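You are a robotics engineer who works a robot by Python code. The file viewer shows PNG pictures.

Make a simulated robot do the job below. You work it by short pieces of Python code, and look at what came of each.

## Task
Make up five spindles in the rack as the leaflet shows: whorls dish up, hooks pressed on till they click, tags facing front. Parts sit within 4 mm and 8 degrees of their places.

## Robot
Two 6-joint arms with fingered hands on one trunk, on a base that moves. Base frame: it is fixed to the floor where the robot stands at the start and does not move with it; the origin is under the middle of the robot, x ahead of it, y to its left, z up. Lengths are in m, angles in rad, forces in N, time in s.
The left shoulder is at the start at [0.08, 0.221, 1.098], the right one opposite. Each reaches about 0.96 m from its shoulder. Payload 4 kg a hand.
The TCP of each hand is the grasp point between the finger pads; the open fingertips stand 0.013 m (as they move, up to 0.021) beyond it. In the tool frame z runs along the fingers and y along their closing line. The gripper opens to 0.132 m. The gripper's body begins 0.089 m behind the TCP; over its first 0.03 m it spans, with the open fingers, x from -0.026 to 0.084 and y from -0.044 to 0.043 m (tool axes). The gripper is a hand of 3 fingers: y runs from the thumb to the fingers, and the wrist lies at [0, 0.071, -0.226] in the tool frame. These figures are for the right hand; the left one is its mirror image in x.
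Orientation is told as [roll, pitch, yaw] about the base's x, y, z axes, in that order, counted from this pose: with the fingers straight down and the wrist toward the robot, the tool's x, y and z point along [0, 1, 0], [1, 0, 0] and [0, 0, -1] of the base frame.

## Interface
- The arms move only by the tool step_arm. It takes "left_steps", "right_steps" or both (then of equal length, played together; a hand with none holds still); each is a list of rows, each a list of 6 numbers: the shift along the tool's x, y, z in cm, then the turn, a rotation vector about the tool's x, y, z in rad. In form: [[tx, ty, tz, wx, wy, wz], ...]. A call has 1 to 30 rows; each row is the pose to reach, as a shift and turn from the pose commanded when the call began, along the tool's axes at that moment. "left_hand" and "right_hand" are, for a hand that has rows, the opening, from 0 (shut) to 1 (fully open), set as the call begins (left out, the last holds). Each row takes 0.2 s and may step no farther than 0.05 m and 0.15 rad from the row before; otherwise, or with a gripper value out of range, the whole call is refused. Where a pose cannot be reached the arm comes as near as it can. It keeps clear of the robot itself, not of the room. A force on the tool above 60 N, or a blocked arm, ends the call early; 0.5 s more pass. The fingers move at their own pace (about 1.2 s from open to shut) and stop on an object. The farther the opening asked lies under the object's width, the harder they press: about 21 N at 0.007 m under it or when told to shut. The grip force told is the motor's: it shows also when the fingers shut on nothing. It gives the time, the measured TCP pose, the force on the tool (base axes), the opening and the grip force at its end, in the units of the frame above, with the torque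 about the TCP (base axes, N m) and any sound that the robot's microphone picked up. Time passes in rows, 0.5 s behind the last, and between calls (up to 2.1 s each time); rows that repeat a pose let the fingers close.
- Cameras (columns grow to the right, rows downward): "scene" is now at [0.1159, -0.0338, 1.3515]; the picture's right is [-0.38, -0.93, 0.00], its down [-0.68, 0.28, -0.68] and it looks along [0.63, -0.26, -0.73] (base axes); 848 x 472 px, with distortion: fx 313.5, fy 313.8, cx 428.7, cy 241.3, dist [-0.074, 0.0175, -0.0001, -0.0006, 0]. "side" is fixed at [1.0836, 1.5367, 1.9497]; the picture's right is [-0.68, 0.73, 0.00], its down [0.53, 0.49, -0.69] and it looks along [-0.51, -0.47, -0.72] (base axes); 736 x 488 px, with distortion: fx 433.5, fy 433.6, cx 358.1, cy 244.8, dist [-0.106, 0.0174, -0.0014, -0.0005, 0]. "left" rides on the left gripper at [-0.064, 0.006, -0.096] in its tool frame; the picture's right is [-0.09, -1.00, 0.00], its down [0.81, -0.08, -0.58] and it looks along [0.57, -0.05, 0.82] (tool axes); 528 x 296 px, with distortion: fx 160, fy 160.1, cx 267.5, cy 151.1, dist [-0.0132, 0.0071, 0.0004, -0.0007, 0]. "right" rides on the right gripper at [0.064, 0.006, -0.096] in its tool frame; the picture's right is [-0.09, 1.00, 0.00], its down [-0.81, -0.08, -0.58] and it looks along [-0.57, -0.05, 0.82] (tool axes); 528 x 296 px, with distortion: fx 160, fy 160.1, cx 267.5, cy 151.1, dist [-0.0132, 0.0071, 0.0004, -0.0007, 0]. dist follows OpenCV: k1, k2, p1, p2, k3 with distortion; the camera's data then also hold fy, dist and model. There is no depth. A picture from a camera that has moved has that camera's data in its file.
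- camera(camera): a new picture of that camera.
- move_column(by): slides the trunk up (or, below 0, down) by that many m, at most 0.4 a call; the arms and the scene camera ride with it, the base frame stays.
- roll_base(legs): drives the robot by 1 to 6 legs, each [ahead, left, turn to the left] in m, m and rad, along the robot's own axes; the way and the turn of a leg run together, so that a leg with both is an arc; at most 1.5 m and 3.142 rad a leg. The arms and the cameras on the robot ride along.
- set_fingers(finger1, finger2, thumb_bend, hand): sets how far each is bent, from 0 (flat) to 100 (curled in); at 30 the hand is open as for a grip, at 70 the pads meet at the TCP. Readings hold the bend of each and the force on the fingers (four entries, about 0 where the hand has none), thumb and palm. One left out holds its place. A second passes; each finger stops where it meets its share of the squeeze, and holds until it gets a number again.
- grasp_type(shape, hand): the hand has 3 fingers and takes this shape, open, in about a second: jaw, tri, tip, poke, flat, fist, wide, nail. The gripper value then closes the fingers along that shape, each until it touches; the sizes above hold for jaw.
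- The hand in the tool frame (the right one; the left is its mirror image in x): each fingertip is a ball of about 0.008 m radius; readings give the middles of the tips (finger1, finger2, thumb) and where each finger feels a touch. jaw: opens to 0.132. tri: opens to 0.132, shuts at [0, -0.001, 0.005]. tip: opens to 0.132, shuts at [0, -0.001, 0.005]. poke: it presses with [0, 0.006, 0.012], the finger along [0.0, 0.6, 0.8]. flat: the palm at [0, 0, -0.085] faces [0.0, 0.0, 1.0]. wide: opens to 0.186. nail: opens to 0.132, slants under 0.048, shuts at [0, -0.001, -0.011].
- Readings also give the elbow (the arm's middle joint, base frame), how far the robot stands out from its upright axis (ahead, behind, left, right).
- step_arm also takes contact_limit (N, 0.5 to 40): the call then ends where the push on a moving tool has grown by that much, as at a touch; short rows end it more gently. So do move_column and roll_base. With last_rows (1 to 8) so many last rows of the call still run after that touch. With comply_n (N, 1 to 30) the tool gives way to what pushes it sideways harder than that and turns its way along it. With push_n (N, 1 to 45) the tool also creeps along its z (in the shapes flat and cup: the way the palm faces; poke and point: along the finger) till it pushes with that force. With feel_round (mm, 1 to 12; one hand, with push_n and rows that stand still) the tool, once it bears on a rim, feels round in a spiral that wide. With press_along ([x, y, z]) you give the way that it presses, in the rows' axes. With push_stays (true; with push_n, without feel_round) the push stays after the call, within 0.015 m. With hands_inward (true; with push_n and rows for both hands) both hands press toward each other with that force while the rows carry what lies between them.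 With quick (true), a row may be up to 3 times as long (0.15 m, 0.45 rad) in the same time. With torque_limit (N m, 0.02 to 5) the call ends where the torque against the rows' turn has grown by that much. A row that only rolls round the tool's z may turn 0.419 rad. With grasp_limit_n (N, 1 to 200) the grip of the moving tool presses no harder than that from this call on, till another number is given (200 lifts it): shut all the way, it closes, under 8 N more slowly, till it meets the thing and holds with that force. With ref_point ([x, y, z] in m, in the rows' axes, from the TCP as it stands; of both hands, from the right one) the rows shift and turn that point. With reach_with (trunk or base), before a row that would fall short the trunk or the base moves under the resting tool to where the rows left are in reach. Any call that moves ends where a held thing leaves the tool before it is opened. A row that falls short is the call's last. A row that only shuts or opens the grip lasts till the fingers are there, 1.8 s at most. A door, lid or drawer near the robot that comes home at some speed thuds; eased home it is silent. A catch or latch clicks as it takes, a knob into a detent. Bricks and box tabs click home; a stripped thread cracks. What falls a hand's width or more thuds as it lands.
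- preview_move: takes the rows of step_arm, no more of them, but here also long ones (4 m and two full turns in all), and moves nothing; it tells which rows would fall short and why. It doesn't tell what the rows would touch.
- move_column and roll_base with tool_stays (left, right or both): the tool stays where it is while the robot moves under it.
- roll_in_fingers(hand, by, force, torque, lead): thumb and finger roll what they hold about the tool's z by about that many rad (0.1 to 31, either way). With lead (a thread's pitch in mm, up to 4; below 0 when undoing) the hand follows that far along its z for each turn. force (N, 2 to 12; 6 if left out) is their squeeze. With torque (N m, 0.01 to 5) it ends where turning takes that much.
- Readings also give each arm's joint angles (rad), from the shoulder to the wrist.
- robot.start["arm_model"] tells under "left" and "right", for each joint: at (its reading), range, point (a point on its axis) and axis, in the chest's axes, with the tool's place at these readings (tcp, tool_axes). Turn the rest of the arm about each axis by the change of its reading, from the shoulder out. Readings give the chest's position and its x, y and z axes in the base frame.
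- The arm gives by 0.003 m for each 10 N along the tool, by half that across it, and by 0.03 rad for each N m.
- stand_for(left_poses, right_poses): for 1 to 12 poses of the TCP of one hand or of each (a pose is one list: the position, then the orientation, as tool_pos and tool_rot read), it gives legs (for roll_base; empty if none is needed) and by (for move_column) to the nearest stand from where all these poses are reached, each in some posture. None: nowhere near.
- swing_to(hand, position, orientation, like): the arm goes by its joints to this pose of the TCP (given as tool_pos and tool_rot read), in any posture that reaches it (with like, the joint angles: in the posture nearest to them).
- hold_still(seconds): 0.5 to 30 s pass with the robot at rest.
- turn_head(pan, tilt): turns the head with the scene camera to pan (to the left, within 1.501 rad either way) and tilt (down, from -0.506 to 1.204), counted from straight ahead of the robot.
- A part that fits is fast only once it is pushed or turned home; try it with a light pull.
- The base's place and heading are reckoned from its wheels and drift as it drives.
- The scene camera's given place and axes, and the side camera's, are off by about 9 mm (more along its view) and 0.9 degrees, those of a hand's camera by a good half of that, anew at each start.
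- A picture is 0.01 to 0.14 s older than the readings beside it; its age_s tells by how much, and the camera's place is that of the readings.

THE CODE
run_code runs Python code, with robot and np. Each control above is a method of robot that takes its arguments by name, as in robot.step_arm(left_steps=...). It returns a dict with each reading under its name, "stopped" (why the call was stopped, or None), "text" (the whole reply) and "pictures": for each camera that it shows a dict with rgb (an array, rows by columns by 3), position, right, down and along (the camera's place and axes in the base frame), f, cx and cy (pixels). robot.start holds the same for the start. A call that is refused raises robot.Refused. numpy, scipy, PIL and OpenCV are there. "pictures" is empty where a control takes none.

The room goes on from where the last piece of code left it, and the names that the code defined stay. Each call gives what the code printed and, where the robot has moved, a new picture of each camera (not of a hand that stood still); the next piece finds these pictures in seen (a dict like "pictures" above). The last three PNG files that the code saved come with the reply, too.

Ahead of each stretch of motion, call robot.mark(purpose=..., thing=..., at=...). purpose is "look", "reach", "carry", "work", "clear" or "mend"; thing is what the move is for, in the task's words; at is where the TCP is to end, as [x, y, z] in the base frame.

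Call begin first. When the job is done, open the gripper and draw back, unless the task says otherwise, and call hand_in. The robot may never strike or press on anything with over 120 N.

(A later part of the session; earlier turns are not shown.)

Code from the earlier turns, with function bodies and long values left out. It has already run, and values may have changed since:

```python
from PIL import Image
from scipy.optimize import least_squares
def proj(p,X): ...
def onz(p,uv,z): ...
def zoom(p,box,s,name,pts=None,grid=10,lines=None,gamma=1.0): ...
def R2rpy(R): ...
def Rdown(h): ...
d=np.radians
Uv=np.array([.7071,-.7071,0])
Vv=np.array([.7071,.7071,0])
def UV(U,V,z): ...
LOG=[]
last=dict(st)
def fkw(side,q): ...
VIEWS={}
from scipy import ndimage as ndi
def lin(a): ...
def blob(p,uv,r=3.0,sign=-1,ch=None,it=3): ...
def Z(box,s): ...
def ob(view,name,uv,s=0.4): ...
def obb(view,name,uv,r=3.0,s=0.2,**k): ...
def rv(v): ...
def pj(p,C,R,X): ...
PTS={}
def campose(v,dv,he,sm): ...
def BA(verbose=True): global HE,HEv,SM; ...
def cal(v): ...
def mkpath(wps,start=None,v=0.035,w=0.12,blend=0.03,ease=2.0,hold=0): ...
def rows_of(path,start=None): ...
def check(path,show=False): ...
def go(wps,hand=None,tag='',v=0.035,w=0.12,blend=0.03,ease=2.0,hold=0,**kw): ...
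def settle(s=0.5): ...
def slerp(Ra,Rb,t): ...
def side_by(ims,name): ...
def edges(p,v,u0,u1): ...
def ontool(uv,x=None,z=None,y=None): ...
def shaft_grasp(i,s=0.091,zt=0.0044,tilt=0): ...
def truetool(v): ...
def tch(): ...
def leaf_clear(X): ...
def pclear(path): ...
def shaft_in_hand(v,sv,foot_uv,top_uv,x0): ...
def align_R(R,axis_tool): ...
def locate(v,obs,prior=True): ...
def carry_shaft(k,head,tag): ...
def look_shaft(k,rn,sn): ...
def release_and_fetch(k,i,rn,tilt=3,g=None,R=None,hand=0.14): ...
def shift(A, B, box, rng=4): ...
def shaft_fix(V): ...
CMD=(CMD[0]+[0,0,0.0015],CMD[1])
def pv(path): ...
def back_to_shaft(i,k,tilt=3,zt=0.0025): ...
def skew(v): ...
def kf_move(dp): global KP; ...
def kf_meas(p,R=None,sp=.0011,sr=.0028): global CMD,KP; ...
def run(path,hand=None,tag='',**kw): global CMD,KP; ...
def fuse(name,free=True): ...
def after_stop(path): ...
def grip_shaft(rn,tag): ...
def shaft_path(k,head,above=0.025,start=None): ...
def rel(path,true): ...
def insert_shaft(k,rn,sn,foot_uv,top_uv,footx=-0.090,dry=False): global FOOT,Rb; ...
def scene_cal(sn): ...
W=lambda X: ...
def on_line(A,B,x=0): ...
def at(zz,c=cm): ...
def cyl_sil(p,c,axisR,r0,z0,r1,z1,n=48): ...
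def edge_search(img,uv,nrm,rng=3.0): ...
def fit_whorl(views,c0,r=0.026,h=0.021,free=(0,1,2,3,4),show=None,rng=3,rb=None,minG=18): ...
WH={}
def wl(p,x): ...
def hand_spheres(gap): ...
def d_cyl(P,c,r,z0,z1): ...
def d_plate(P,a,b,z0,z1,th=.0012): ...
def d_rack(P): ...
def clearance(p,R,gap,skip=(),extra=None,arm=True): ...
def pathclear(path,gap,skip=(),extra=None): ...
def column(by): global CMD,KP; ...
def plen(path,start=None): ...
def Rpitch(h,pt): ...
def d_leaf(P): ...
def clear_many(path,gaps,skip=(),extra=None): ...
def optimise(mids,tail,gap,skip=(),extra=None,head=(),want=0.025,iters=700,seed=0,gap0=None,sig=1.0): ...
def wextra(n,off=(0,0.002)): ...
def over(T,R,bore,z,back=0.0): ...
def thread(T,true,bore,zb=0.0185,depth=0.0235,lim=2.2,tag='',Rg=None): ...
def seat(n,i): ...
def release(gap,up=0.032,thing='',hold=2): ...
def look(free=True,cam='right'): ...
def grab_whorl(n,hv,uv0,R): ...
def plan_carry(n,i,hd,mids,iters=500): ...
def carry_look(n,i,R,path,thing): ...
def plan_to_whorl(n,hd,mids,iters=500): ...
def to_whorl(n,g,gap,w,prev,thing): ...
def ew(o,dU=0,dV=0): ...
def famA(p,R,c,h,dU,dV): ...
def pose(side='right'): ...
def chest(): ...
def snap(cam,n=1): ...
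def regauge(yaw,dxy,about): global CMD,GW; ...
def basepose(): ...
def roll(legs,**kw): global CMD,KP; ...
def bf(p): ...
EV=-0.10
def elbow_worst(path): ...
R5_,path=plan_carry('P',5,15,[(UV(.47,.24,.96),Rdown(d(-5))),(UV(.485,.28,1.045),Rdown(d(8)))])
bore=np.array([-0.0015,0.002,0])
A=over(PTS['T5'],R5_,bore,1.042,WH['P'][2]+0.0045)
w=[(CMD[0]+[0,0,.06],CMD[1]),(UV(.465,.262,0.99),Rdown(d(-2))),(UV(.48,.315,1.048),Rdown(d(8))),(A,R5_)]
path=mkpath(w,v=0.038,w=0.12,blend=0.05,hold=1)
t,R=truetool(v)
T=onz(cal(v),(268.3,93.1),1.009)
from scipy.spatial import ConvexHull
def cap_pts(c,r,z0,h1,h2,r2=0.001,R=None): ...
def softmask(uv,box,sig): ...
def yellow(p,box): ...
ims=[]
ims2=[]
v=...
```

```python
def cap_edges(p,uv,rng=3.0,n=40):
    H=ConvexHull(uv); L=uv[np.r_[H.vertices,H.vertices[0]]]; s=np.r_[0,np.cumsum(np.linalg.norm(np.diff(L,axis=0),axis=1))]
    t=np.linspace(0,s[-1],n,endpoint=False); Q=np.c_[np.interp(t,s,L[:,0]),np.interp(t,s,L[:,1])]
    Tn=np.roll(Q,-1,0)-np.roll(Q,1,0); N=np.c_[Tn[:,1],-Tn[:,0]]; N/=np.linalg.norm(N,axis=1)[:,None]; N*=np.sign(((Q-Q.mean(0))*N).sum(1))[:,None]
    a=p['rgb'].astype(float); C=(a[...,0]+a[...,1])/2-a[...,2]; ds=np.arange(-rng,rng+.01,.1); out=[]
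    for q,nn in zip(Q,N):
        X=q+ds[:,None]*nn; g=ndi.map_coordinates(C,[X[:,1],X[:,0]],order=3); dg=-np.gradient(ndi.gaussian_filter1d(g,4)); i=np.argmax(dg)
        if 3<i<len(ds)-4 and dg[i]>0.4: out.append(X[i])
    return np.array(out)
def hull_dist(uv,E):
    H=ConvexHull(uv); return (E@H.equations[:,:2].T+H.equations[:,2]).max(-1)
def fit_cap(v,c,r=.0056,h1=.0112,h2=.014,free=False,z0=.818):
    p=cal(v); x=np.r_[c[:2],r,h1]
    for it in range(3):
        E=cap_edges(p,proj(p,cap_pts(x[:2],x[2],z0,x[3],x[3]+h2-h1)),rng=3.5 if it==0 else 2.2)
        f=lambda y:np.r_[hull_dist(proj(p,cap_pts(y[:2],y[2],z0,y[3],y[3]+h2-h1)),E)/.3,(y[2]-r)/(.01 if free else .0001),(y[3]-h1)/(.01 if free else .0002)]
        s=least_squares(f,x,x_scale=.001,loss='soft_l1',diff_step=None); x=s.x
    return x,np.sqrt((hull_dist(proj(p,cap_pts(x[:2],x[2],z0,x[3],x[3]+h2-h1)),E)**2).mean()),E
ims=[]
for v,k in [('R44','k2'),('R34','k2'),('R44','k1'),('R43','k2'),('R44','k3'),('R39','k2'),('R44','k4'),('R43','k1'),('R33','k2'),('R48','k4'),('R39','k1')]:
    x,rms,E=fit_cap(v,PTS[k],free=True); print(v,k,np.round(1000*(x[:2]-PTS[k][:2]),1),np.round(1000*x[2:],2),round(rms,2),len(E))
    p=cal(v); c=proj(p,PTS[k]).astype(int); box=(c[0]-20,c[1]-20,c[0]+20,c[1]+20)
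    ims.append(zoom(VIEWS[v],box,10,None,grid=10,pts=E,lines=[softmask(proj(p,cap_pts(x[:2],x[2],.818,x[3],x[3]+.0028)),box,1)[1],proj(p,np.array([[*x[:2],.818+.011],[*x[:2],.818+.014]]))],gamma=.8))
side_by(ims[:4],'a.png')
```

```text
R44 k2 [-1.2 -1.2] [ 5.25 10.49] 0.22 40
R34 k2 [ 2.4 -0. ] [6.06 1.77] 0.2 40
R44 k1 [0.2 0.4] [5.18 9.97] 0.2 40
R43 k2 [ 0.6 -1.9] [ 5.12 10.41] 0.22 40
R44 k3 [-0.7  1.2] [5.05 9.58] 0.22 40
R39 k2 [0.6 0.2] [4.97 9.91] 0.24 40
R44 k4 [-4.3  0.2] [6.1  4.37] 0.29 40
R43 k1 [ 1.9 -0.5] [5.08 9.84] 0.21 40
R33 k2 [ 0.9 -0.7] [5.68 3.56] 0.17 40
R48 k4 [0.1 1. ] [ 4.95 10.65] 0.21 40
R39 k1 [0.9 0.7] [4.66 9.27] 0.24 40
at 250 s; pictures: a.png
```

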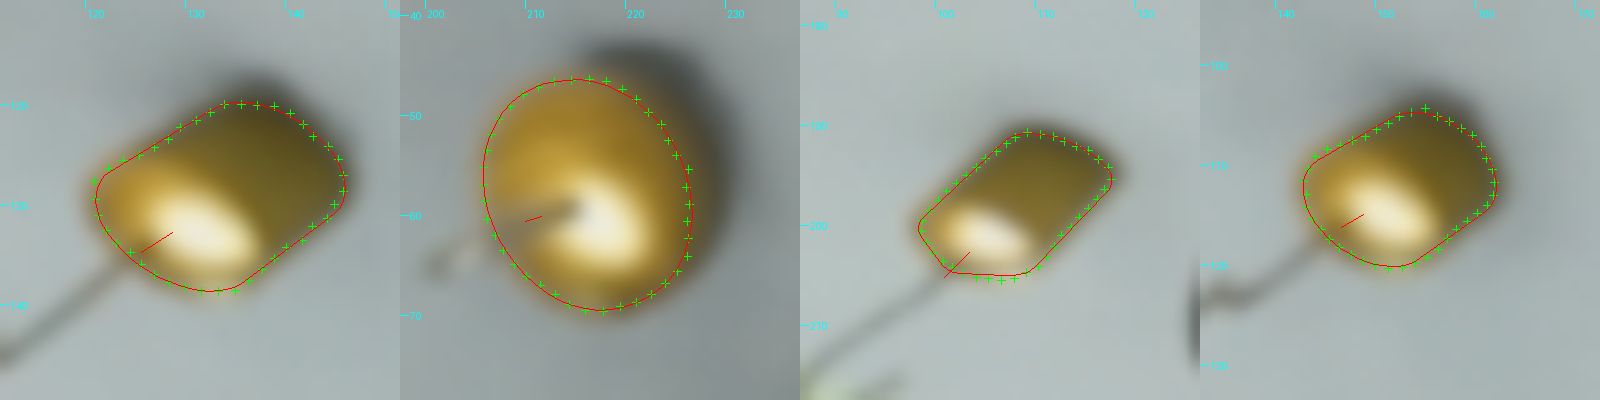

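```python
for tag,r in LOG:
    T=r.get('right_touch'); 
    if T is None and r.get('right_shape')=='jaw' and r.get('right_finger_gap',1)>0.015: continue
    tp=np.array(r['right_fingertips']); s=''
    if T is not None:
        for i,q in enumerate(T):
            s+= ' %5.1f'%(1000*np.linalg.norm(np.array(q)-tp[i])) if q is not None and len(q) else '   -  '
    print('%-12s'%tag[:12],r['right_shape'][:4],'gap %.4f'%r['right_finger_gap'],'ff',r['right_finger forces'][:2],r['right_finger forces'][4],'d',s,'tips',np.round(1000*tp).astype(int).tolist(),'bend',r['right_bend'])
```

```text
gap 0.0034 ff [9.7, 9.3] 19.1 d    6.5   5.3   6.0 tips [[12, 9, 5], [-13, 9, 6], [0, -9, 3]] bend [70.0, 70.0, 68.0]
still        jaw gap 0.0034 ff [9.6, 9.3] 19.0 d    6.9   4.3   5.0 tips [[12, 8, 5], [-13, 9, 6], [0, -9, 3]] bend [70.0, 70.0, 68.0]
lift s1      jaw gap 0.0034 ff [8.6, 8.7] 17.5 d    6.3   5.9   5.0 tips [[12, 8, 5], [-13, 9, 6], [0, -9, 3]] bend [70.0, 70.0, 69.0]
carry s1     jaw gap 0.0000 ff [0.0, 0.0] 0.0 d  tips [[12, 2, 3], [-12, 2, 3], [0, -1, 1]] bend [73.0, 73.0, 77.0]
down         jaw gap 0.0181 ff [0.2, 0.1] 0.5 d    -     -    12.5 tips [[12, 17, 5], [-12, 18, 5], [0, -18, 5]] bend [65.0, 65.0, 64.0]
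grip s2      jaw gap 0.0091 ff [5.3, 5.4] 8.6 d    7.9  11.1   7.0 tips [[12, 14, 6], [-12, 14, 5], [0, -11, 4]] bend [66.0, 66.0, 68.0]
still        jaw gap 0.0091 ff [5.4, 5.4] 8.6 d    7.0  10.4   7.8 tips [[12, 14, 6], [-12, 14, 5], [0, -11, 4]] bend [66.0, 66.0, 68.0]
tilt         jaw gap 0.0087 ff [6.8, 3.3] 7.4 d    6.7   6.2   8.3 tips [[12, 11, 5], [-12, 11, 4], [0, -10, 2]] bend [69.0, 69.0, 68.0]
still        jaw gap 0.0087 ff [6.7, 3.4] 7.5 d    6.0   6.2   7.3 tips [[12, 11, 5], [-12, 11, 4], [0, -10, 2]] bend [69.0, 69.0, 68.0]
lift         jaw gap 0.0087 ff [3.3, 3.4] 6.7 d    6.4   6.5   7.8 tips [[12, 11, 5], [-12, 11, 4], [0, -10, 2]] bend [68.0, 69.0, 68.0]
still        jaw gap 0.0086 ff [3.7, 3.9] 7.6 d    6.5   6.9   7.0 tips [[12, 11, 5], [-12, 12, 5], [0, -9, 2]] bend [68.0, 68.0, 68.0]
carry s2     jaw gap 0.0087 ff [3.7, 3.9] 7.6 d    6.6   7.0   7.0 tips [[12, 11, 5], [-12, 12, 5], [0, -9, 2]] bend [68.0, 68.0, 68.0]
insert       jaw gap 0.0087 ff [3.5, 4.2] 7.5 d    6.6   5.9   6.8 tips [[12, 11, 5], [-12, 12, 5], [0, -9, 2]] bend [68.0, 68.0, 68.0]
insert2      jaw gap 0.0092 ff [3.9, 3.8] 7.6 d    5.6   7.0   6.7 tips [[12, 11, 5], [-12, 12, 5], [0, -9, 2]] bend [68.0, 68.0, 68.0]
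grip s3      jaw gap 0.0040 ff [0.7, 0.6] 1.5 d    6.4   6.7   8.3 tips [[11, 9, 6], [-11, 10, 5], [0, -13, 4]] bend [68.0, 69.0, 68.0]
still        jaw gap 0.0042 ff [5.2, 4.2] 9.8 d    4.2   6.8   6.4 tips [[12, 9, 5], [-11, 10, 5], [0, -10, 4]] bend [69.0, 69.0, 68.0]
carry s3     jaw gap 0.0049 ff [4.8, 4.8] 9.8 d    4.5   6.1   5.5 tips [[12, 9, 5], [-11, 10, 5], [0, -10, 4]] bend [69.0, 69.0, 68.0]
insert 2     jaw gap 0.0050 ff [5.0, 5.0] 10.0 d    4.4   5.7   7.9 tips [[12, 9, 5], [-11, 10, 5], [0, -12, 4]] bend [69.0, 69.0, 68.0]
grip s4      jaw gap 0.0047 ff [5.1, 4.1] 9.8 d    5.7   6.6   7.2 tips [[12, 10, 5], [-12, 10, 5], [0, -11, 2]] bend [69.0, 69.0, 68.0]
carry s4     jaw gap 0.0053 ff [4.4, 4.6] 9.5 d    7.6   5.6   6.6 tips [[12, 10, 5], [-12, 10, 4], [1, -10, 3]] bend [69.0, 70.0, 68.0]
insert 3     jaw gap 0.0054 ff [4.8, 4.9] 9.3 d    5.5   6.0   6.6 tips [[12, 10, 5], [-12, 10, 4], [1, -10, 3]] bend [69.0, 69.0, 68.0]
grip s5      jaw gap 0.0046 ff [5.3, 3.6] 9.3 d    5.4   6.3   6.4 tips [[12, 10, 5], [-12, 10, 6], [0, -10, 4]] bend [69.0, 69.0, 69.0]
carry s5     jaw gap 0.0042 ff [4.6, 4.1] 8.7 d    5.3   6.9   6.5 tips [[12, 9, 5], [-12, 10, 6], [0, -10, 4]] bend [69.0, 69.0, 69.0]
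insert 4     jaw gap 0.0041 ff [4.8, 4.4] 9.0 d    6.5   6.2   6.0 tips [[12, 9, 5], [-12, 10, 6], [0, -10, 4]] bend [69.0, 69.0, 69.0]
             nail gap 0.1305 ff [0.0, 0.0] 0.0 d  tips [[12, 72, 6], [-12, 72, 6], [0, -73, 4]] bend [31.0, 31.0, 31.0]
nail down    nail gap 0.0187 ff [0.1, 0.1] 0.0 d  tips [[12, 17, -11], [-12, 16, -11], [0, -17, -13]] bend [70.0, 71.0, 50.0]
near mat     nail gap 0.0172 ff [0.0, 0.0] 0.1 d  tips [[12, 17, -11], [-12, 17, -10], [0, -18, -12]] bend [70.0, 70.0, 50.0]
press        nail gap 0.0172 ff [0.0, 0.1] 3.1 d    -     -     9.7 tips [[12, 17, -11], [-12, 17, -10], [0, -18, -12]] bend [70.0, 70.0, 50.0]
shut nail    nail gap 0.0041 ff [2.1, 1.7] 4.9 d    6.3   6.6   7.4 tips [[12, 9, -11], [-12, 9, -12], [0, -11, -13]] bend [74.0, 74.0, 56.0]
trial lift   nail gap 0.0020 ff [1.9, 0.6] 0.0 d    8.7  10.9   -   tips [[12, 8, -11], [-12, 8, -12], [-1, -8, -14]] bend [75.0, 75.0, 58.0]
regrip       nail gap 0.0105 ff [0.0, 0.0] 0.1 d  tips [[13, 13, -10], [-12, 13, -11], [1, -14, -12]] bend [72.0, 72.0, 54.0]
press        nail gap 0.0115 ff [0.1, 0.0] 4.6 d    -     -    11.2 tips [[13, 13, -10], [-12, 13, -11], [1, -14, -12]] bend [72.0, 72.0, 53.0]
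shut nail    nail gap 0.0035 ff [1.6, 2.2] 5.6 d    6.8   6.5   6.6 tips [[12, 10, -12], [-12, 10, -10], [0, -10, -13]] bend [74.0, 74.0, 57.0]
trial lift   nail gap 0.0036 ff [1.6, 1.6] 3.2 d    8.3   6.7   6.7 tips [[12, 10, -12], [-12, 10, -10], [0, -10, -13]] bend [74.0, 74.0, 57.0]
onto cradle  nail gap 0.0001 ff [0.1, 0.0] 0.0 d  tips [[12, 8, -11], [-12, 6, -12], [0, -8, -12]] bend [75.0, 76.0, 59.0]
up           nail gap 0.0001 ff [0.0, 0.0] 0.0 d  tips [[12, 6, -13], [-12, 4, -12], [0, -5, -13]] bend [76.0, 76.0, 61.0]
grip last    jaw gap 0.0044 ff [4.1, 4.9] 9.7 d    6.0   5.9   5.8 tips [[11, 9, 5], [-12, 10, 5], [0, -10, 3]] bend [69.0, 69.0, 68.0]
carry last   jaw gap 0.0045 ff [4.8, 4.6] 9.4 d    4.6   6.5   6.9 tips [[12, 9, 5], [-12, 10, 5], [0, -11, 3]] bend [69.0, 69.0, 68.0]
insert 5     jaw gap 0.0037 ff [4.6, 4.7] 9.4 d    5.2   5.6   6.2 tips [[12, 9, 5], [-12, 8, 5], [-1, -10, 4]] bend [69.0, 69.0, 69.0]
close M      jaw gap 0.0443 ff [5.0, 5.0] 9.9 d    6.6   5.9   7.8 tips [[12, 31, 6], [-12, 29, 5], [0, -30, 4]] bend [56.0, 57.0, 57.0]
carry M      jaw gap 0.0443 ff [5.3, 4.4] 9.6 d    7.0   5.0   5.7 tips [[12, 31, 6], [-12, 29, 5], [0, -29, 4]] bend [56.0, 57.0, 57.0]
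M over       jaw gap 0.0442 ff [5.1, 4.5] 9.4 d    6.3   5.5   6.0 tips [[12, 30, 5], [-12, 29, 5], [0, -29, 4]] bend [56.0, 57.0, 57.0]
M down       jaw gap 0.0446 ff [5.2, 4.7] 9.6 d    5.5   5.5   6.8 tips [[12, 30, 5], [-12, 29, 5], [0, -29, 4]] bend [57.0, 57.0, 57.0]
close C      jaw gap 0.0529 ff [5.4, 5.2] 10.6 d    6.4   6.3   5.9 tips [[12, 35, 5], [-12, 34, 5], [0, -35, 4]] bend [54.0, 54.0, 54.0]
carry C      jaw gap 0.0526 ff [5.4, 5.0] 10.0 d    6.2   5.9   5.2 tips [[12, 35, 5], [-12, 34, 5], [0, -35, 4]] bend [54.0, 54.0, 54.0]
C over       jaw gap 0.0526 ff [5.4, 4.9] 10.0 d    7.1   6.7   4.6 tips [[12, 35, 5], [-12, 34, 5], [0, -35, 4]] bend [54.0, 54.0, 54.0]
C down       jaw gap 0.0526 ff [5.5, 5.2] 10.5 d    6.7   6.6   5.5 tips [[12, 35, 5], [-12, 34, 5], [0, -35, 4]] bend [54.0, 55.0, 54.0]
close W      jaw gap 0.0484 ff [4.9, 5.0] 9.8 d    6.3   6.3   6.0 tips [[13, 32, 4], [-12, 33, 5], [-1, -32, 4]] bend [55.0, 55.0, 55.0]
carry W      jaw gap 0.0476 ff [4.6, 4.7] 9.2 d    7.2   6.9   6.3 tips [[13, 32, 4], [-12, 32, 5], [-1, -33, 3]] bend [55.0, 55.0, 56.0]
W over       jaw gap 0.0476 ff [4.7, 4.7] 9.2 d    7.4   6.5   6.9 tips [[13, 32, 4], [-12, 32, 5], [-1, -33, 3]] bend [55.0, 55.0, 56.0]
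W down       jaw gap 0.0476 ff [4.5, 5.0] 9.4 d    6.6   6.5   5.5 tips [[13, 32, 4], [-12, 32, 5], [-1, -33, 3]] bend [56.0, 55.0, 56.0]
close R      jaw gap 0.0420 ff [4.5, 4.5] 8.9 d    5.1   6.5   6.8 tips [[12, 28, 5], [-12, 29, 4], [0, -29, 4]] bend [57.0, 57.0, 57.0]
carry R      jaw gap 0.0419 ff [4.6, 4.4] 8.8 d    5.0   7.2   6.9 tips [[12, 28, 5], [-12, 29, 4], [0, -29, 4]] bend [57.0, 57.0, 57.0]
R over       jaw gap 0.0419 ff [4.7, 4.3] 8.8 d    4.3   6.2   7.7 tips [[12, 28, 5], [-12, 29, 4], [0, -29, 4]] bend [57.0, 57.0, 57.0]
R down       jaw gap 0.0420 ff [4.8, 4.5] 9.3 d    6.1   6.1   6.0 tips [[12, 28, 5], [-12, 29, 4], [0, -29, 4]] bend [57.0, 58.0, 57.0]
close P      jaw gap 0.0507 ff [5.1, 5.2] 10.1 d    5.3   5.5   5.7 tips [[12, 33, 5], [-12, 34, 6], [0, -33, 4]] bend [55.0, 54.0, 55.0]
carry P      jaw gap 0.0507 ff [4.9, 5.1] 10.1 d    5.7   7.5   5.7 tips [[12, 33, 5], [-12, 34, 6], [0, -33, 4]] bend [55.0, 54.0, 55.0]
P over       jaw gap 0.0507 ff [4.9, 5.1] 10.1 d    5.8   6.5   5.8 tips [[12, 33, 5], [-12, 34, 6], [0, -33, 4]] bend [55.0, 54.0, 55.0]
P down       jaw gap 0.0507 ff [5.1, 5.5] 10.5 d    5.2   6.3   5.8 tips [[12, 33, 5], [-12, 34, 6], [0, -33, 4]] bend [55.0, 54.0, 55.0]
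at 250 s; pictures: none, as the robot has not moved
```

```python
def cap_width(v,k):
    p=cal(v); x,_,_=fit_cap(v,PTS[k],r=.0052,h1=.0103); out=[]
    B=p['rgb'][...,2].astype(float)
    for z in (.8215,.823,.8245):
        X=np.r_[x[:2],z]; u=np.cross(X-p['position'],[0,0,1]); u/=np.linalg.norm(u); ts=np.arange(-.012,.01201,.0001)
        uv=proj(p,X+ts[:,None]*u); g=ndi.map_coordinates(B,[uv[:,1],uv[:,0]],order=3)
        lo=g[np.abs(ts)<.003].min(); e=[]
        for sg in (-1,1):
            tt=ts*sg; m=tt>0.002; o=np.argsort(tt[m]); gg=g[m][o]; t2=tt[m][o]; hi=gg[(t2>.009)].mean(); i=np.argmax(gg>(lo+hi)/2); e.append(t2[i])
        out.append(sum(e))
    return np.round(1000*np.array(out),1),round(1000*np.linalg.norm(X-p['position']))
for v,k in [('R44','k2'),('R44','k1'),('R43','k2'),('R44','k3'),('R39','k2'),('R43','k1'),('R48','k4'),('R34','k1'),('R38','k2')]: print(v,k,cap_width(v,k))
for tag,r in LOG:
    if tag in('down','press','grip s2') and r.get('right_touch') is not None: print(tag,r['right_shape'],r['right_touch'],r['right_fingertips'],r['right_tool_pos'],r['right_tool_rot'],r['right_force'])
zoom(VIEWS['R55'],(170,100,400,230),6,'a.png',grid=10,gamma=.6)
```

```text
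R44 k2 (array([11.4, 11.4,  7.9]), 157)
R44 k1 (array([11.2, 11.3, 11.5]), 240)
R43 k2 (array([11.4, 11.7,  7.9]), 177)
R44 k3 (array([11.3, 11.5,  8.5]), 205)
R39 k2 (array([10.6, 11.1, 12. ]), 244)
R43 k1 (array([11.3, 11.6, 12.4]), 253)
R48 k4 (array([11.7, 11.8,  8.4]), 177)
R34 k1 (array([8.6, 7.4, 7.6]), 166)
R38 k2 (array([11. , 11.7, 12.5]), 260)
down jaw [None, None, [0.0009, -0.0301, 0.0008]] [[0.0115, 0.0169, 0.0054], [-0.012, 0.0177, 0.0051], [-0.0004, -0.0183, 0.0047]] [0.6119, -0.3987, 0.8374] [0.0, -0.067, 2.378] [0.4, 0.3, 0.9]
grip s2 jaw [[0.013, 0.0129, 0.0139], [-0.007, 0.0133, 0.0152], [0.0, -0.0043, 0.0033]] [[0.012, 0.0137, 0.0061], [-0.0121, 0.0139, 0.0054], [0.0003, -0.0112, 0.0042]] [0.6116, -0.3994, 0.8387] [0.002, -0.071, 2.378] [-1.4, 1.9, 4.0]
press nail [None, None, [0.0001, -0.015, -0.0023]] [[0.0119, 0.0171, -0.0109], [-0.0119, 0.0172, -0.0098], [-0.0005, -0.018, -0.0115]] [0.6034, -0.391, 0.8162] [-0.003, 0.003, 2.374] [0.3, 0.3, 1.7]
press nail [None, None, [-0.0022, -0.0121, -0.0015]] [[0.0128, 0.0126, -0.0105], [-0.0121, 0.0131, -0.011], [0.0008, -0.014, -0.0121]] [0.5983, -0.3894, 0.8155] [0.007, 0.039, 2.372] [-1.2, -1.1, 4.2]
at 250 s; pictures: a.png
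```

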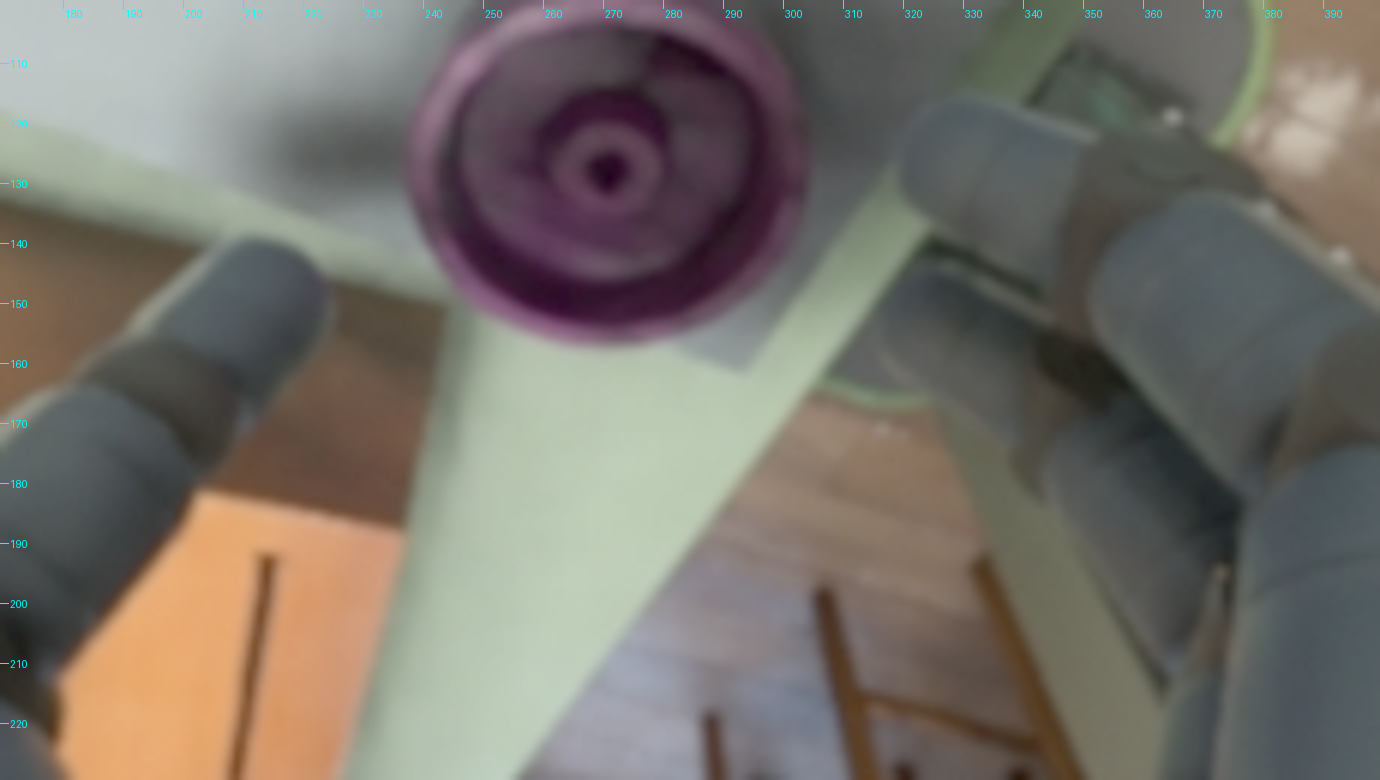

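```python
c,h=chest(); ZK=0.8335; CAPY=0.0045
for k in ['k1','k2','k3','k4','k5']:
    s=''
    for hd in range(-40,65,10):
        R=Rdown(d(hd)); gg=np.r_[PTS[k][:2],ZK]-R@[0,CAPY,0]; m,e,o=famA(gg,R,c-EV*np.r_[Vv[:2],0],h,0,EV)
        if m>0.08 and e<-.01:
            cl=clearance(gg,R,0.022,skip=(k,)); s+=' %d:%.0f(%s)'%(hd,1000*cl[0],cl[1])
    print(k,s)
# wall height from blue-channel edges
def cap_edges_b(p,uv,rng=2.5,n=40):
    H=ConvexHull(uv); L=uv[np.r_[H.vertices,H.vertices[0]]]; s=np.r_[0,np.cumsum(np.linalg.norm(np.diff(L,axis=0),axis=1))]
    t=np.linspace(0,s[-1],n,endpoint=False); Q=np.c_[np.interp(t,s,L[:,0]),np.interp(t,s,L[:,1])]
    Tn=np.roll(Q,-1,0)-np.roll(Q,1,0); N=np.c_[Tn[:,1],-Tn[:,0]]; N/=np.linalg.norm(N,axis=1)[:,None]; N*=np.sign(((Q-Q.mean(0))*N).sum(1))[:,None]
    C=p['rgb'][...,2].astype(float); ds=np.arange(-rng,rng+.01,.1); out=[]
    for q,nn in zip(Q,N):
        X=q+ds[:,None]*nn; g=ndi.map_coordinates(C,[X[:,1],X[:,0]],order=3); dg=np.gradient(ndi.gaussian_filter1d(g,3)); i=np.argmax(dg)
        if 3<i<len(ds)-4 and dg[i]>1.5: out.append(X[i])
    return np.array(out)
ims=[]
for v,k in [('R44','k2'),('R44','k1'),('R43','k2'),('R44','k3'),('R39','k2'),('R48','k4')]:
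    p=cal(v); x,_,_=fit_cap(v,PTS[k],r=.0052,h1=.0103); x[2:]=.0057,.011
    for it in range(2):
        E=cap_edges_b(p,proj(p,cap_pts(x[:2],x[2],.818,x[3],x[3]+.001)))
        x=least_squares(lambda y:hull_dist(proj(p,cap_pts(y[:2],y[2],.818,y[3],y[3]+.001)),E)/.3,x,x_scale=.001,loss='soft_l1').x
    print(v,k,np.round(1000*x[2:],2),len(E)); cc=proj(p,PTS[k]).astype(int); box=(cc[0]-18,cc[1]-18,cc[0]+18,cc[1]+18)
    ims.append(zoom(VIEWS[v],box,11,None,grid=10,pts=E,lines=[softmask(proj(p,cap_pts(x[:2],x[2],.818,x[3],x[3]+.001)),box,1)[1]],gamma=.8))
side_by(ims[:4],'a.png')
```

```text
k1  -30:9(c12) -20:13(c12) -10:17(c12) 0:22(leaf) 10:22(leaf) 20:24(leaf) 30:29(leaf) 40:31(c12) 50:29(c12) 60:26(c12)
k2  -40:-11(c11) -30:-9(c11) -20:-5(c11) -10:-0(c11) 0:4(c11) 10:7(c11) 20:11(c11) 30:9(c11) 40:6(c11) 50:3(c11) 60:-0(c11)
k3  -30:-11(tR) -20:-10(tR) -10:-9(tR) 0:-9(tR) 10:-10(tR) 20:-11(tR) 30:-10(tR) 40:-6(tR)
k4  -40:31(tM) -30:30(tM) -20:30(tM) -10:31(tM) 0:34(tM) 10:37(tM) 20:42(tM) 30:47(tM) 40:53(tM)
k5  -40:51(wall) -30:53(wall) -20:56(wall) -10:57(wall)
R44 k2 [ 5.65 11.31] 40
R44 k1 [ 5.55 11.15] 40
R43 k2 [ 5.62 11.13] 40
R44 k3 [ 5.63 11.11] 40
R39 k2 [ 5.48 11.32] 37
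R48 k4 [ 5.78 11.17] 36
at 250 s; pictures: a.png
```

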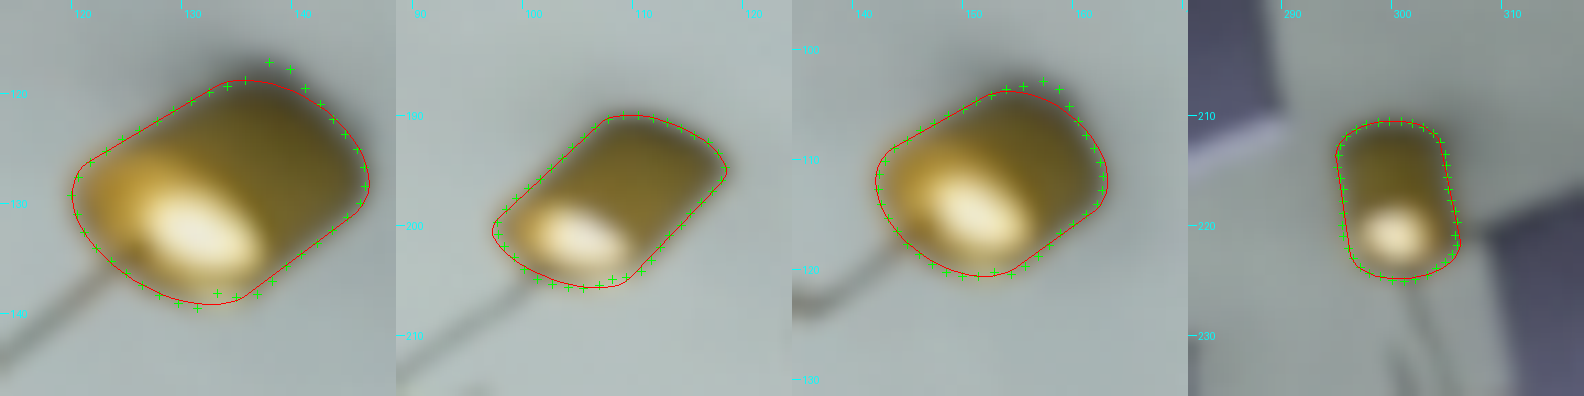

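```python
GK=0.022
RK=Rdown(d(15)); gk=np.r_[PTS['k1'][:2],ZK]-RK@[0,CAPY,0]
w=optimise([(UV(.585,.25,1.02),Rdown(d(15)))],[(gk+[0,0,0.06],RK),(gk+[0,0,0.022],RK)],GK,skip=('k1',),head=[(CMD[0]+[0,0,0.038],CMD[1])],want=0.025,iters=400,gap0=.066)[1:]
for a in w: print(np.round([a[0]@Uv,a[0]@Vv,a[0][2]],3),np.round(np.degrees(R2rpy(a[1])),1))
path=mkpath(w,start=(CMD[0]+[0,0,.038],CMD[1]),v=0.036,w=0.12,blend=0.05,hold=1)
cl=[min(clearance(*a,GK,skip=('k1',)),clearance(*a,.066 if i<4 else GK,skip=('k1',))) for i,a in enumerate(path)]; print([(round(float(c[0]),3),c[1]) for c in cl],check(path),elbow_worst(path))
if min(cl)[0]>0.012:
    release(0.066,up=0.038,thing='purple whorl'); v0=look()
    robot.mark(purpose='reach',thing='hook',at=bf(gk))
    run(mkpath(w,v=0.036,w=0.12,blend=0.05,hold=1),hand=GK/0.132,tag='to k1'); tch(); v=look()
    p=cal(v); L=softmask(proj(p,cap_pts(PTS['k1'],.00565,.818,.0112,.0125)),(0,0,2,2),1)[1]
    side_by([zoom(VIEWS[v0],(220,80,330,180),6,None,grid=10,gamma=.7),zoom(VIEWS[v],(230,100,320,180),9,None,lines=[L],grid=10,gamma=.7)],'b.png')
```

```text
cost 0.503 len 0.31
[0.586 0.259 1.018] [   0.     0.1 -164.9]
[0.627 0.209 0.894] [   0.    0. -165.]
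[0.627 0.209 0.856] [   0.    0. -165.]
[(0.018, 'wP'), (0.012, 'wP'), (0.02, 'wP'), (0.04, 'wP'), (0.054, 'wP'), (0.067, 'wP'), (0.065, 'leaf'), (0.047, 'leaf'), (0.035, 'leaf'), (0.032, 'leaf'), (0.032, 'leaf')] 0.32233764077409566 -0.17603194492986016
[release] t 252.2 stop  | pos [ 0.627  -0.1453  1.042 ] err mm [-0.1 -0.3  1.9] mrad [ 0. -4.  1.] F [0.9, -0.1, 0.0] T [-0.02, 0.0, 0.02] gap 0.0654 grip 0.1
[to k1] t 254.6 stop  | pos [ 0.5902 -0.2959  0.8562] err mm [-1.  -0.7  0.7] mrad [-0. -3.  2.] F [-0.8, 0.4, 0.0] T [0.01, -0.03, 0.0] gap 0.0218 grip 0.2
touch None tips [[0.0118, 0.0171, 0.0051], [-0.0115, 0.0186, 0.0049], [0.0001, -0.0202, 0.004]] ff [0.0, 0.0, 0.0, 0.1, 0.0, 0.1] gap 0.0218 grip 0.2
at 255 s; pictures: scene, right, side, b.png
```

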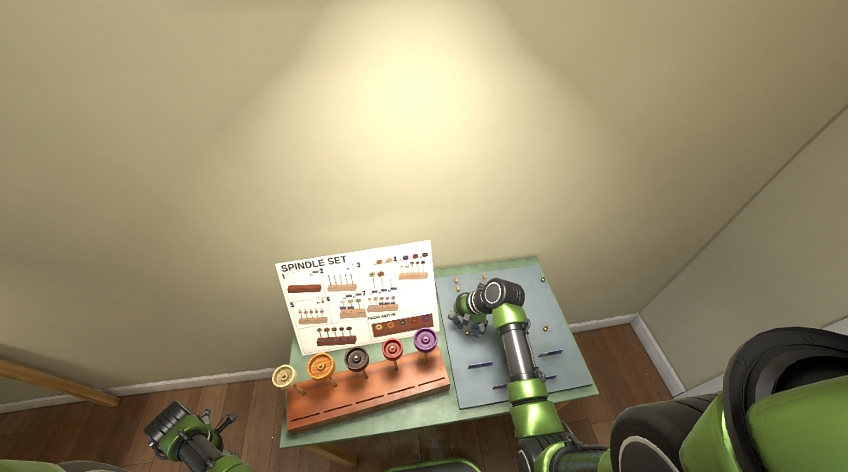

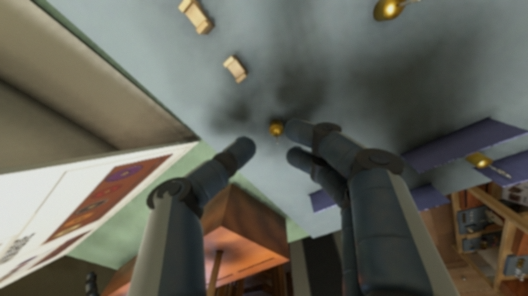

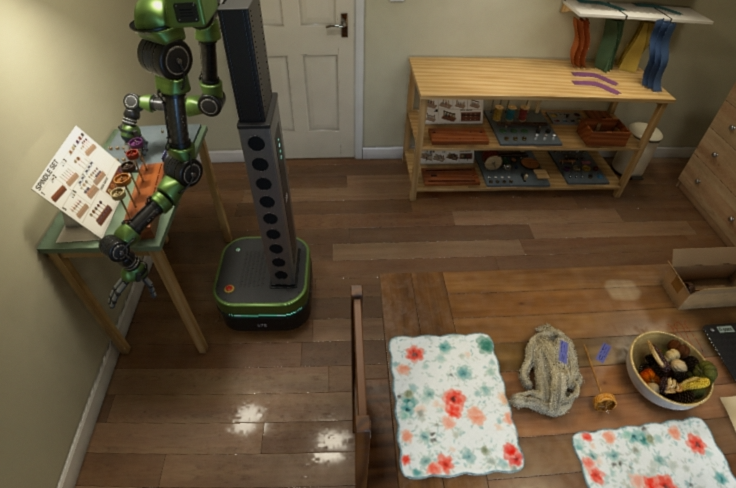

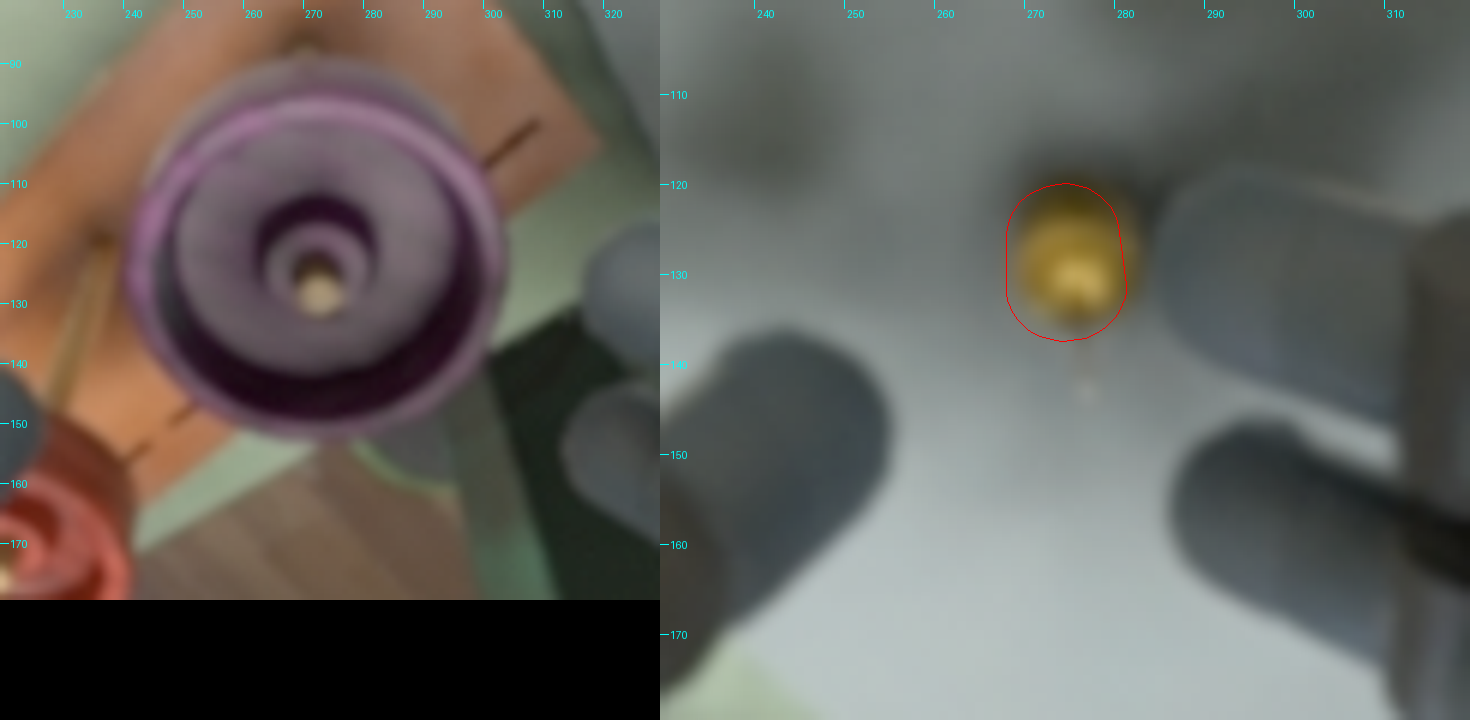

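```python
x,rms,E=fit_cap(v,PTS['k1'],r=.0052,h1=.0103,z0=.8185); print(x,rms,PTS['k1'])
t,R=VIEWS[v]['tool']; print('cap in tool',R.T@(np.r_[x[:2],.829]-t))
gk=np.r_[x[:2],ZK]-RK@[0,CAPY,0]
path=[(gk+[0,0,z],RK) for z in (0.018,0.013,0.008,0.004,0.002,0.0005,-0.001,-0.002,-0.003,-0.004,-0.005,-0.006)]
r=run(path,contact_limit=1.8,tag='down k1'); tch(); print(r['stopped'],CMD[0])
v=look(False); p=cal(v); L=softmask(proj(p,cap_pts(x,.00565,.818,.0112,.0125)),(0,0,2,2),1)[1]
zoom(VIEWS[v],(230,110,320,190),10,'a.png',lines=[L],grid=10,gamma=.6)
```

```text
[ 0.5854 -0.294   0.0053  0.0028] 0.4962595672749489 [ 0.5869 -0.2964  0.8239]
cap in tool [-0.0026  0.0053  0.0265]
[down k1] t 257.1 stop stopped in row 10 (right hand): the force on the tool change | pos [ 0.5901 -0.295   0.8325] err mm [ 0.4 -2.2  5. ] mrad [ 0. -5.  2.] F [-0.5, 0.4, 0.0] T [0.0, 0.01, 0.0] gap 0.0221 grip 0.1
touch None tips [[0.0117, 0.0186, 0.0046], [-0.0115, 0.0186, 0.0049], [0.0001, -0.0202, 0.004]] ff [0.0, 0.0, 0.0, 0.0, 0.0, 0.1] gap 0.0221 grip 0.1
stopped in row 10 (right hand): the force on the tool changed by as much as was asked; the commanded pose now lies on the row's line, as far along as the tool got [ 0.5897 -0.2928  0.8325]
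at 257 s; pictures: scene, right, side, a.png
```

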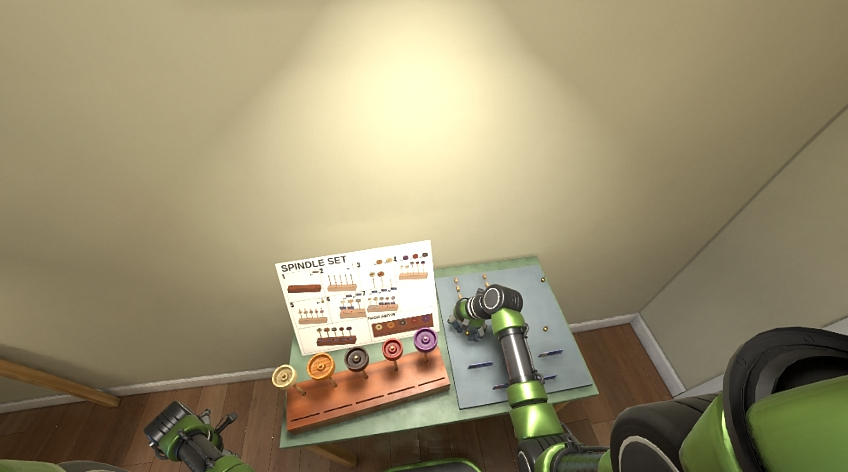

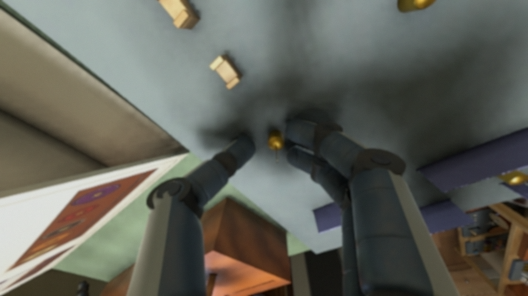

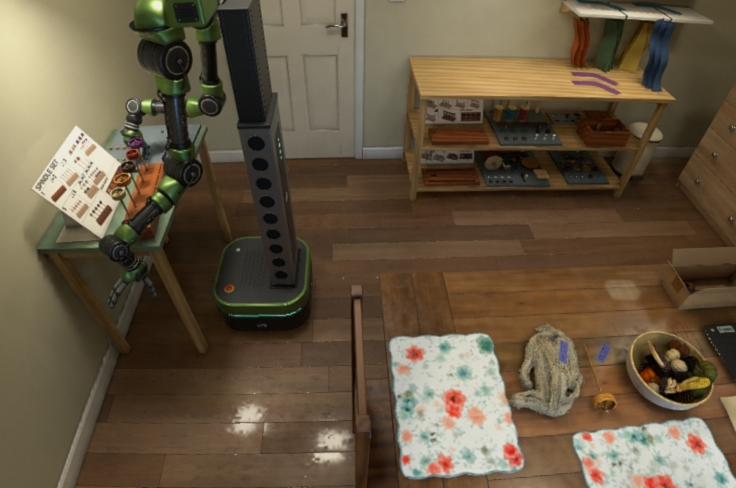

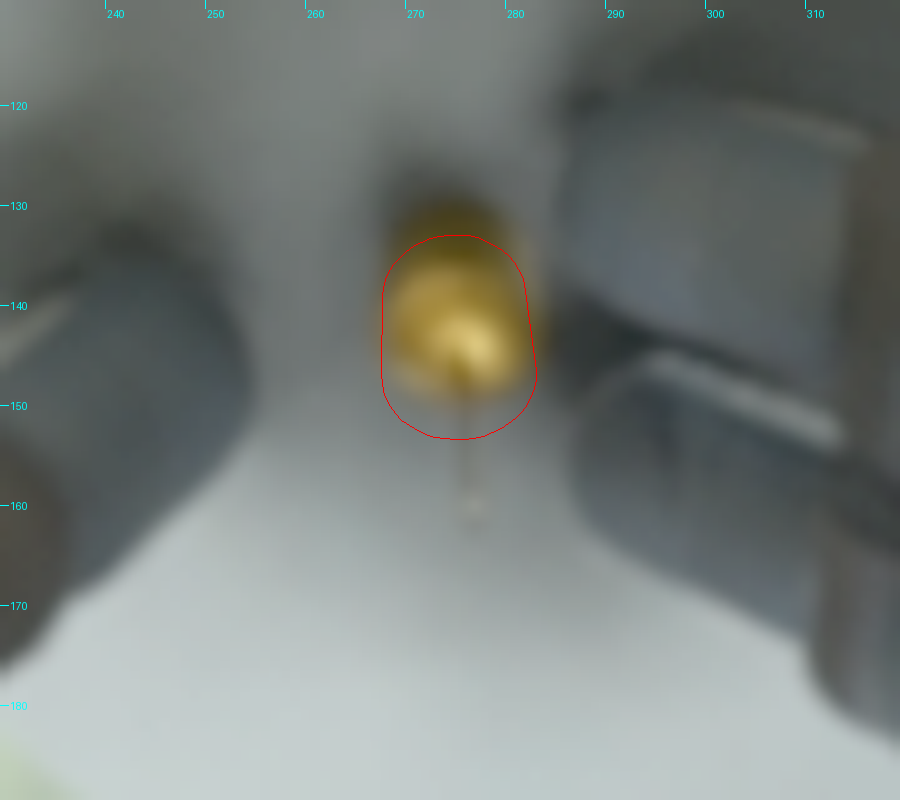

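```python
def fit_cap2(v,c,z0=.8185):
    p=cal(v); x=np.array(c[:2],float)
    for it in range(3):
        E=cap_edges(p,proj(p,cap_pts(x,.0053,z0+.001,.0098,.011)),rng=4.0 if it==0 else 2.2)
        x=least_squares(lambda y:hull_dist(proj(p,cap_pts(y,.0053,z0+.001,.0098,.011)),E)/.3,x,x_scale=.001,loss='soft_l1').x
    return x,E
def fit_top(v,c,zt=.8297):
    # fit only the far half of the top rim and the flanks (the foot is dark and unreliable)
    p=cal(v); x=np.array(c[:2],float)
    for it in range(3):
        uv=proj(p,cap_pts(x,.0054,zt-.006,.006,.0065)); E=cap_edges(p,uv,rng=4.0 if it==0 else 2.2); c0=proj(p,np.r_[x,zt]); E=E[E[:,1]>c0[1]-3.5]
        x=least_squares(lambda y:hull_dist(proj(p,cap_pts(y,.0054,zt-.006,.006,.0065)),E)/.3,x,x_scale=.001,loss='soft_l1').x
    return x,E
ims=[]
for vv in ['R60','R61']:
    x2,E=fit_top(vv,PTS['k1']); t,R=VIEWS[vv]['tool']; p=cal(vv); print(vv,x2,'tool',R.T@(np.r_[x2,.8297]-t), fit_cap2(vv,PTS['k1'])[0])
    L=softmask(proj(p,cap_pts(x2,.00565,.8185,.0112,.0125)),(0,0,2,2),1)[1]
    ims.append(zoom(VIEWS[vv],(255,112,300,168),14,None,lines=[L,proj(p,np.array([[*x2,.831],[*x2,.852]]))],pts=E,grid=10,gamma=.6))
side_by(ims,'a.png'); print(v,CMD[0])
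```

```text
R60 [ 0.5865 -0.2991] tool [0.0026 0.0055 0.0258] [ 0.5863 -0.2978]
R61 [ 0.5864 -0.298 ] tool [0.0037 0.0043 0.0027] [ 0.5861 -0.2976]
R61 [ 0.5897 -0.2928  0.8325]
at 257 s; pictures: a.png
```

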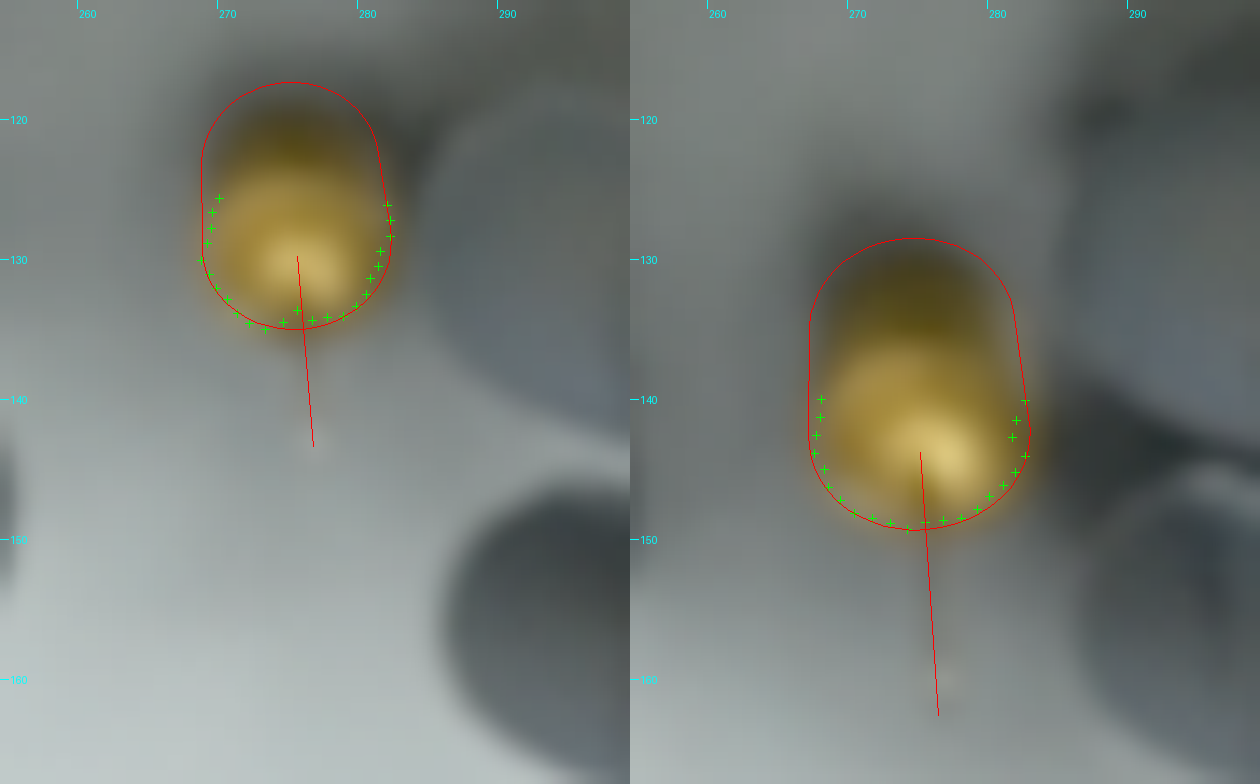

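```python
q=CMD[0]+CMD[1]@[0.0031,-0.0002,0.0003]
r=run([(q,CMD[1])]*9,hand=0.003,grasp_limit_n=3,tag='nest k1'); tch(); print(last['right_bend'])
v=look(False); zoom(VIEWS[v],(235,115,315,185),12,'a.png',grid=10,gamma=.6)
```

```text
[nest k1] t 258.9 stop  | pos [ 0.5901 -0.2966  0.8324] err mm [-0.6 -0.8  0.2] mrad [ 0. -5.  2.] F [0.1, 0.9, 0.3] T [-0.02, -0.02, 0.01] gap 0.0025 grip 3.4
touch [[0.0055, 0.0069, 0.0054], [-0.0059, 0.0069, 0.005], [-0.0002, -0.0048, 0.0079]] tips [[0.0117, 0.0089, 0.0048], [-0.0118, 0.0095, 0.0049], [-0.0006, -0.009, 0.0035]] ff [1.3, 1.8, 0.0, 0.0, 3.5, 0.0] gap 0.0025 grip 3.4
[70.0, 70.0, 69.0]
at 259 s; pictures: scene, right, side, a.png
```

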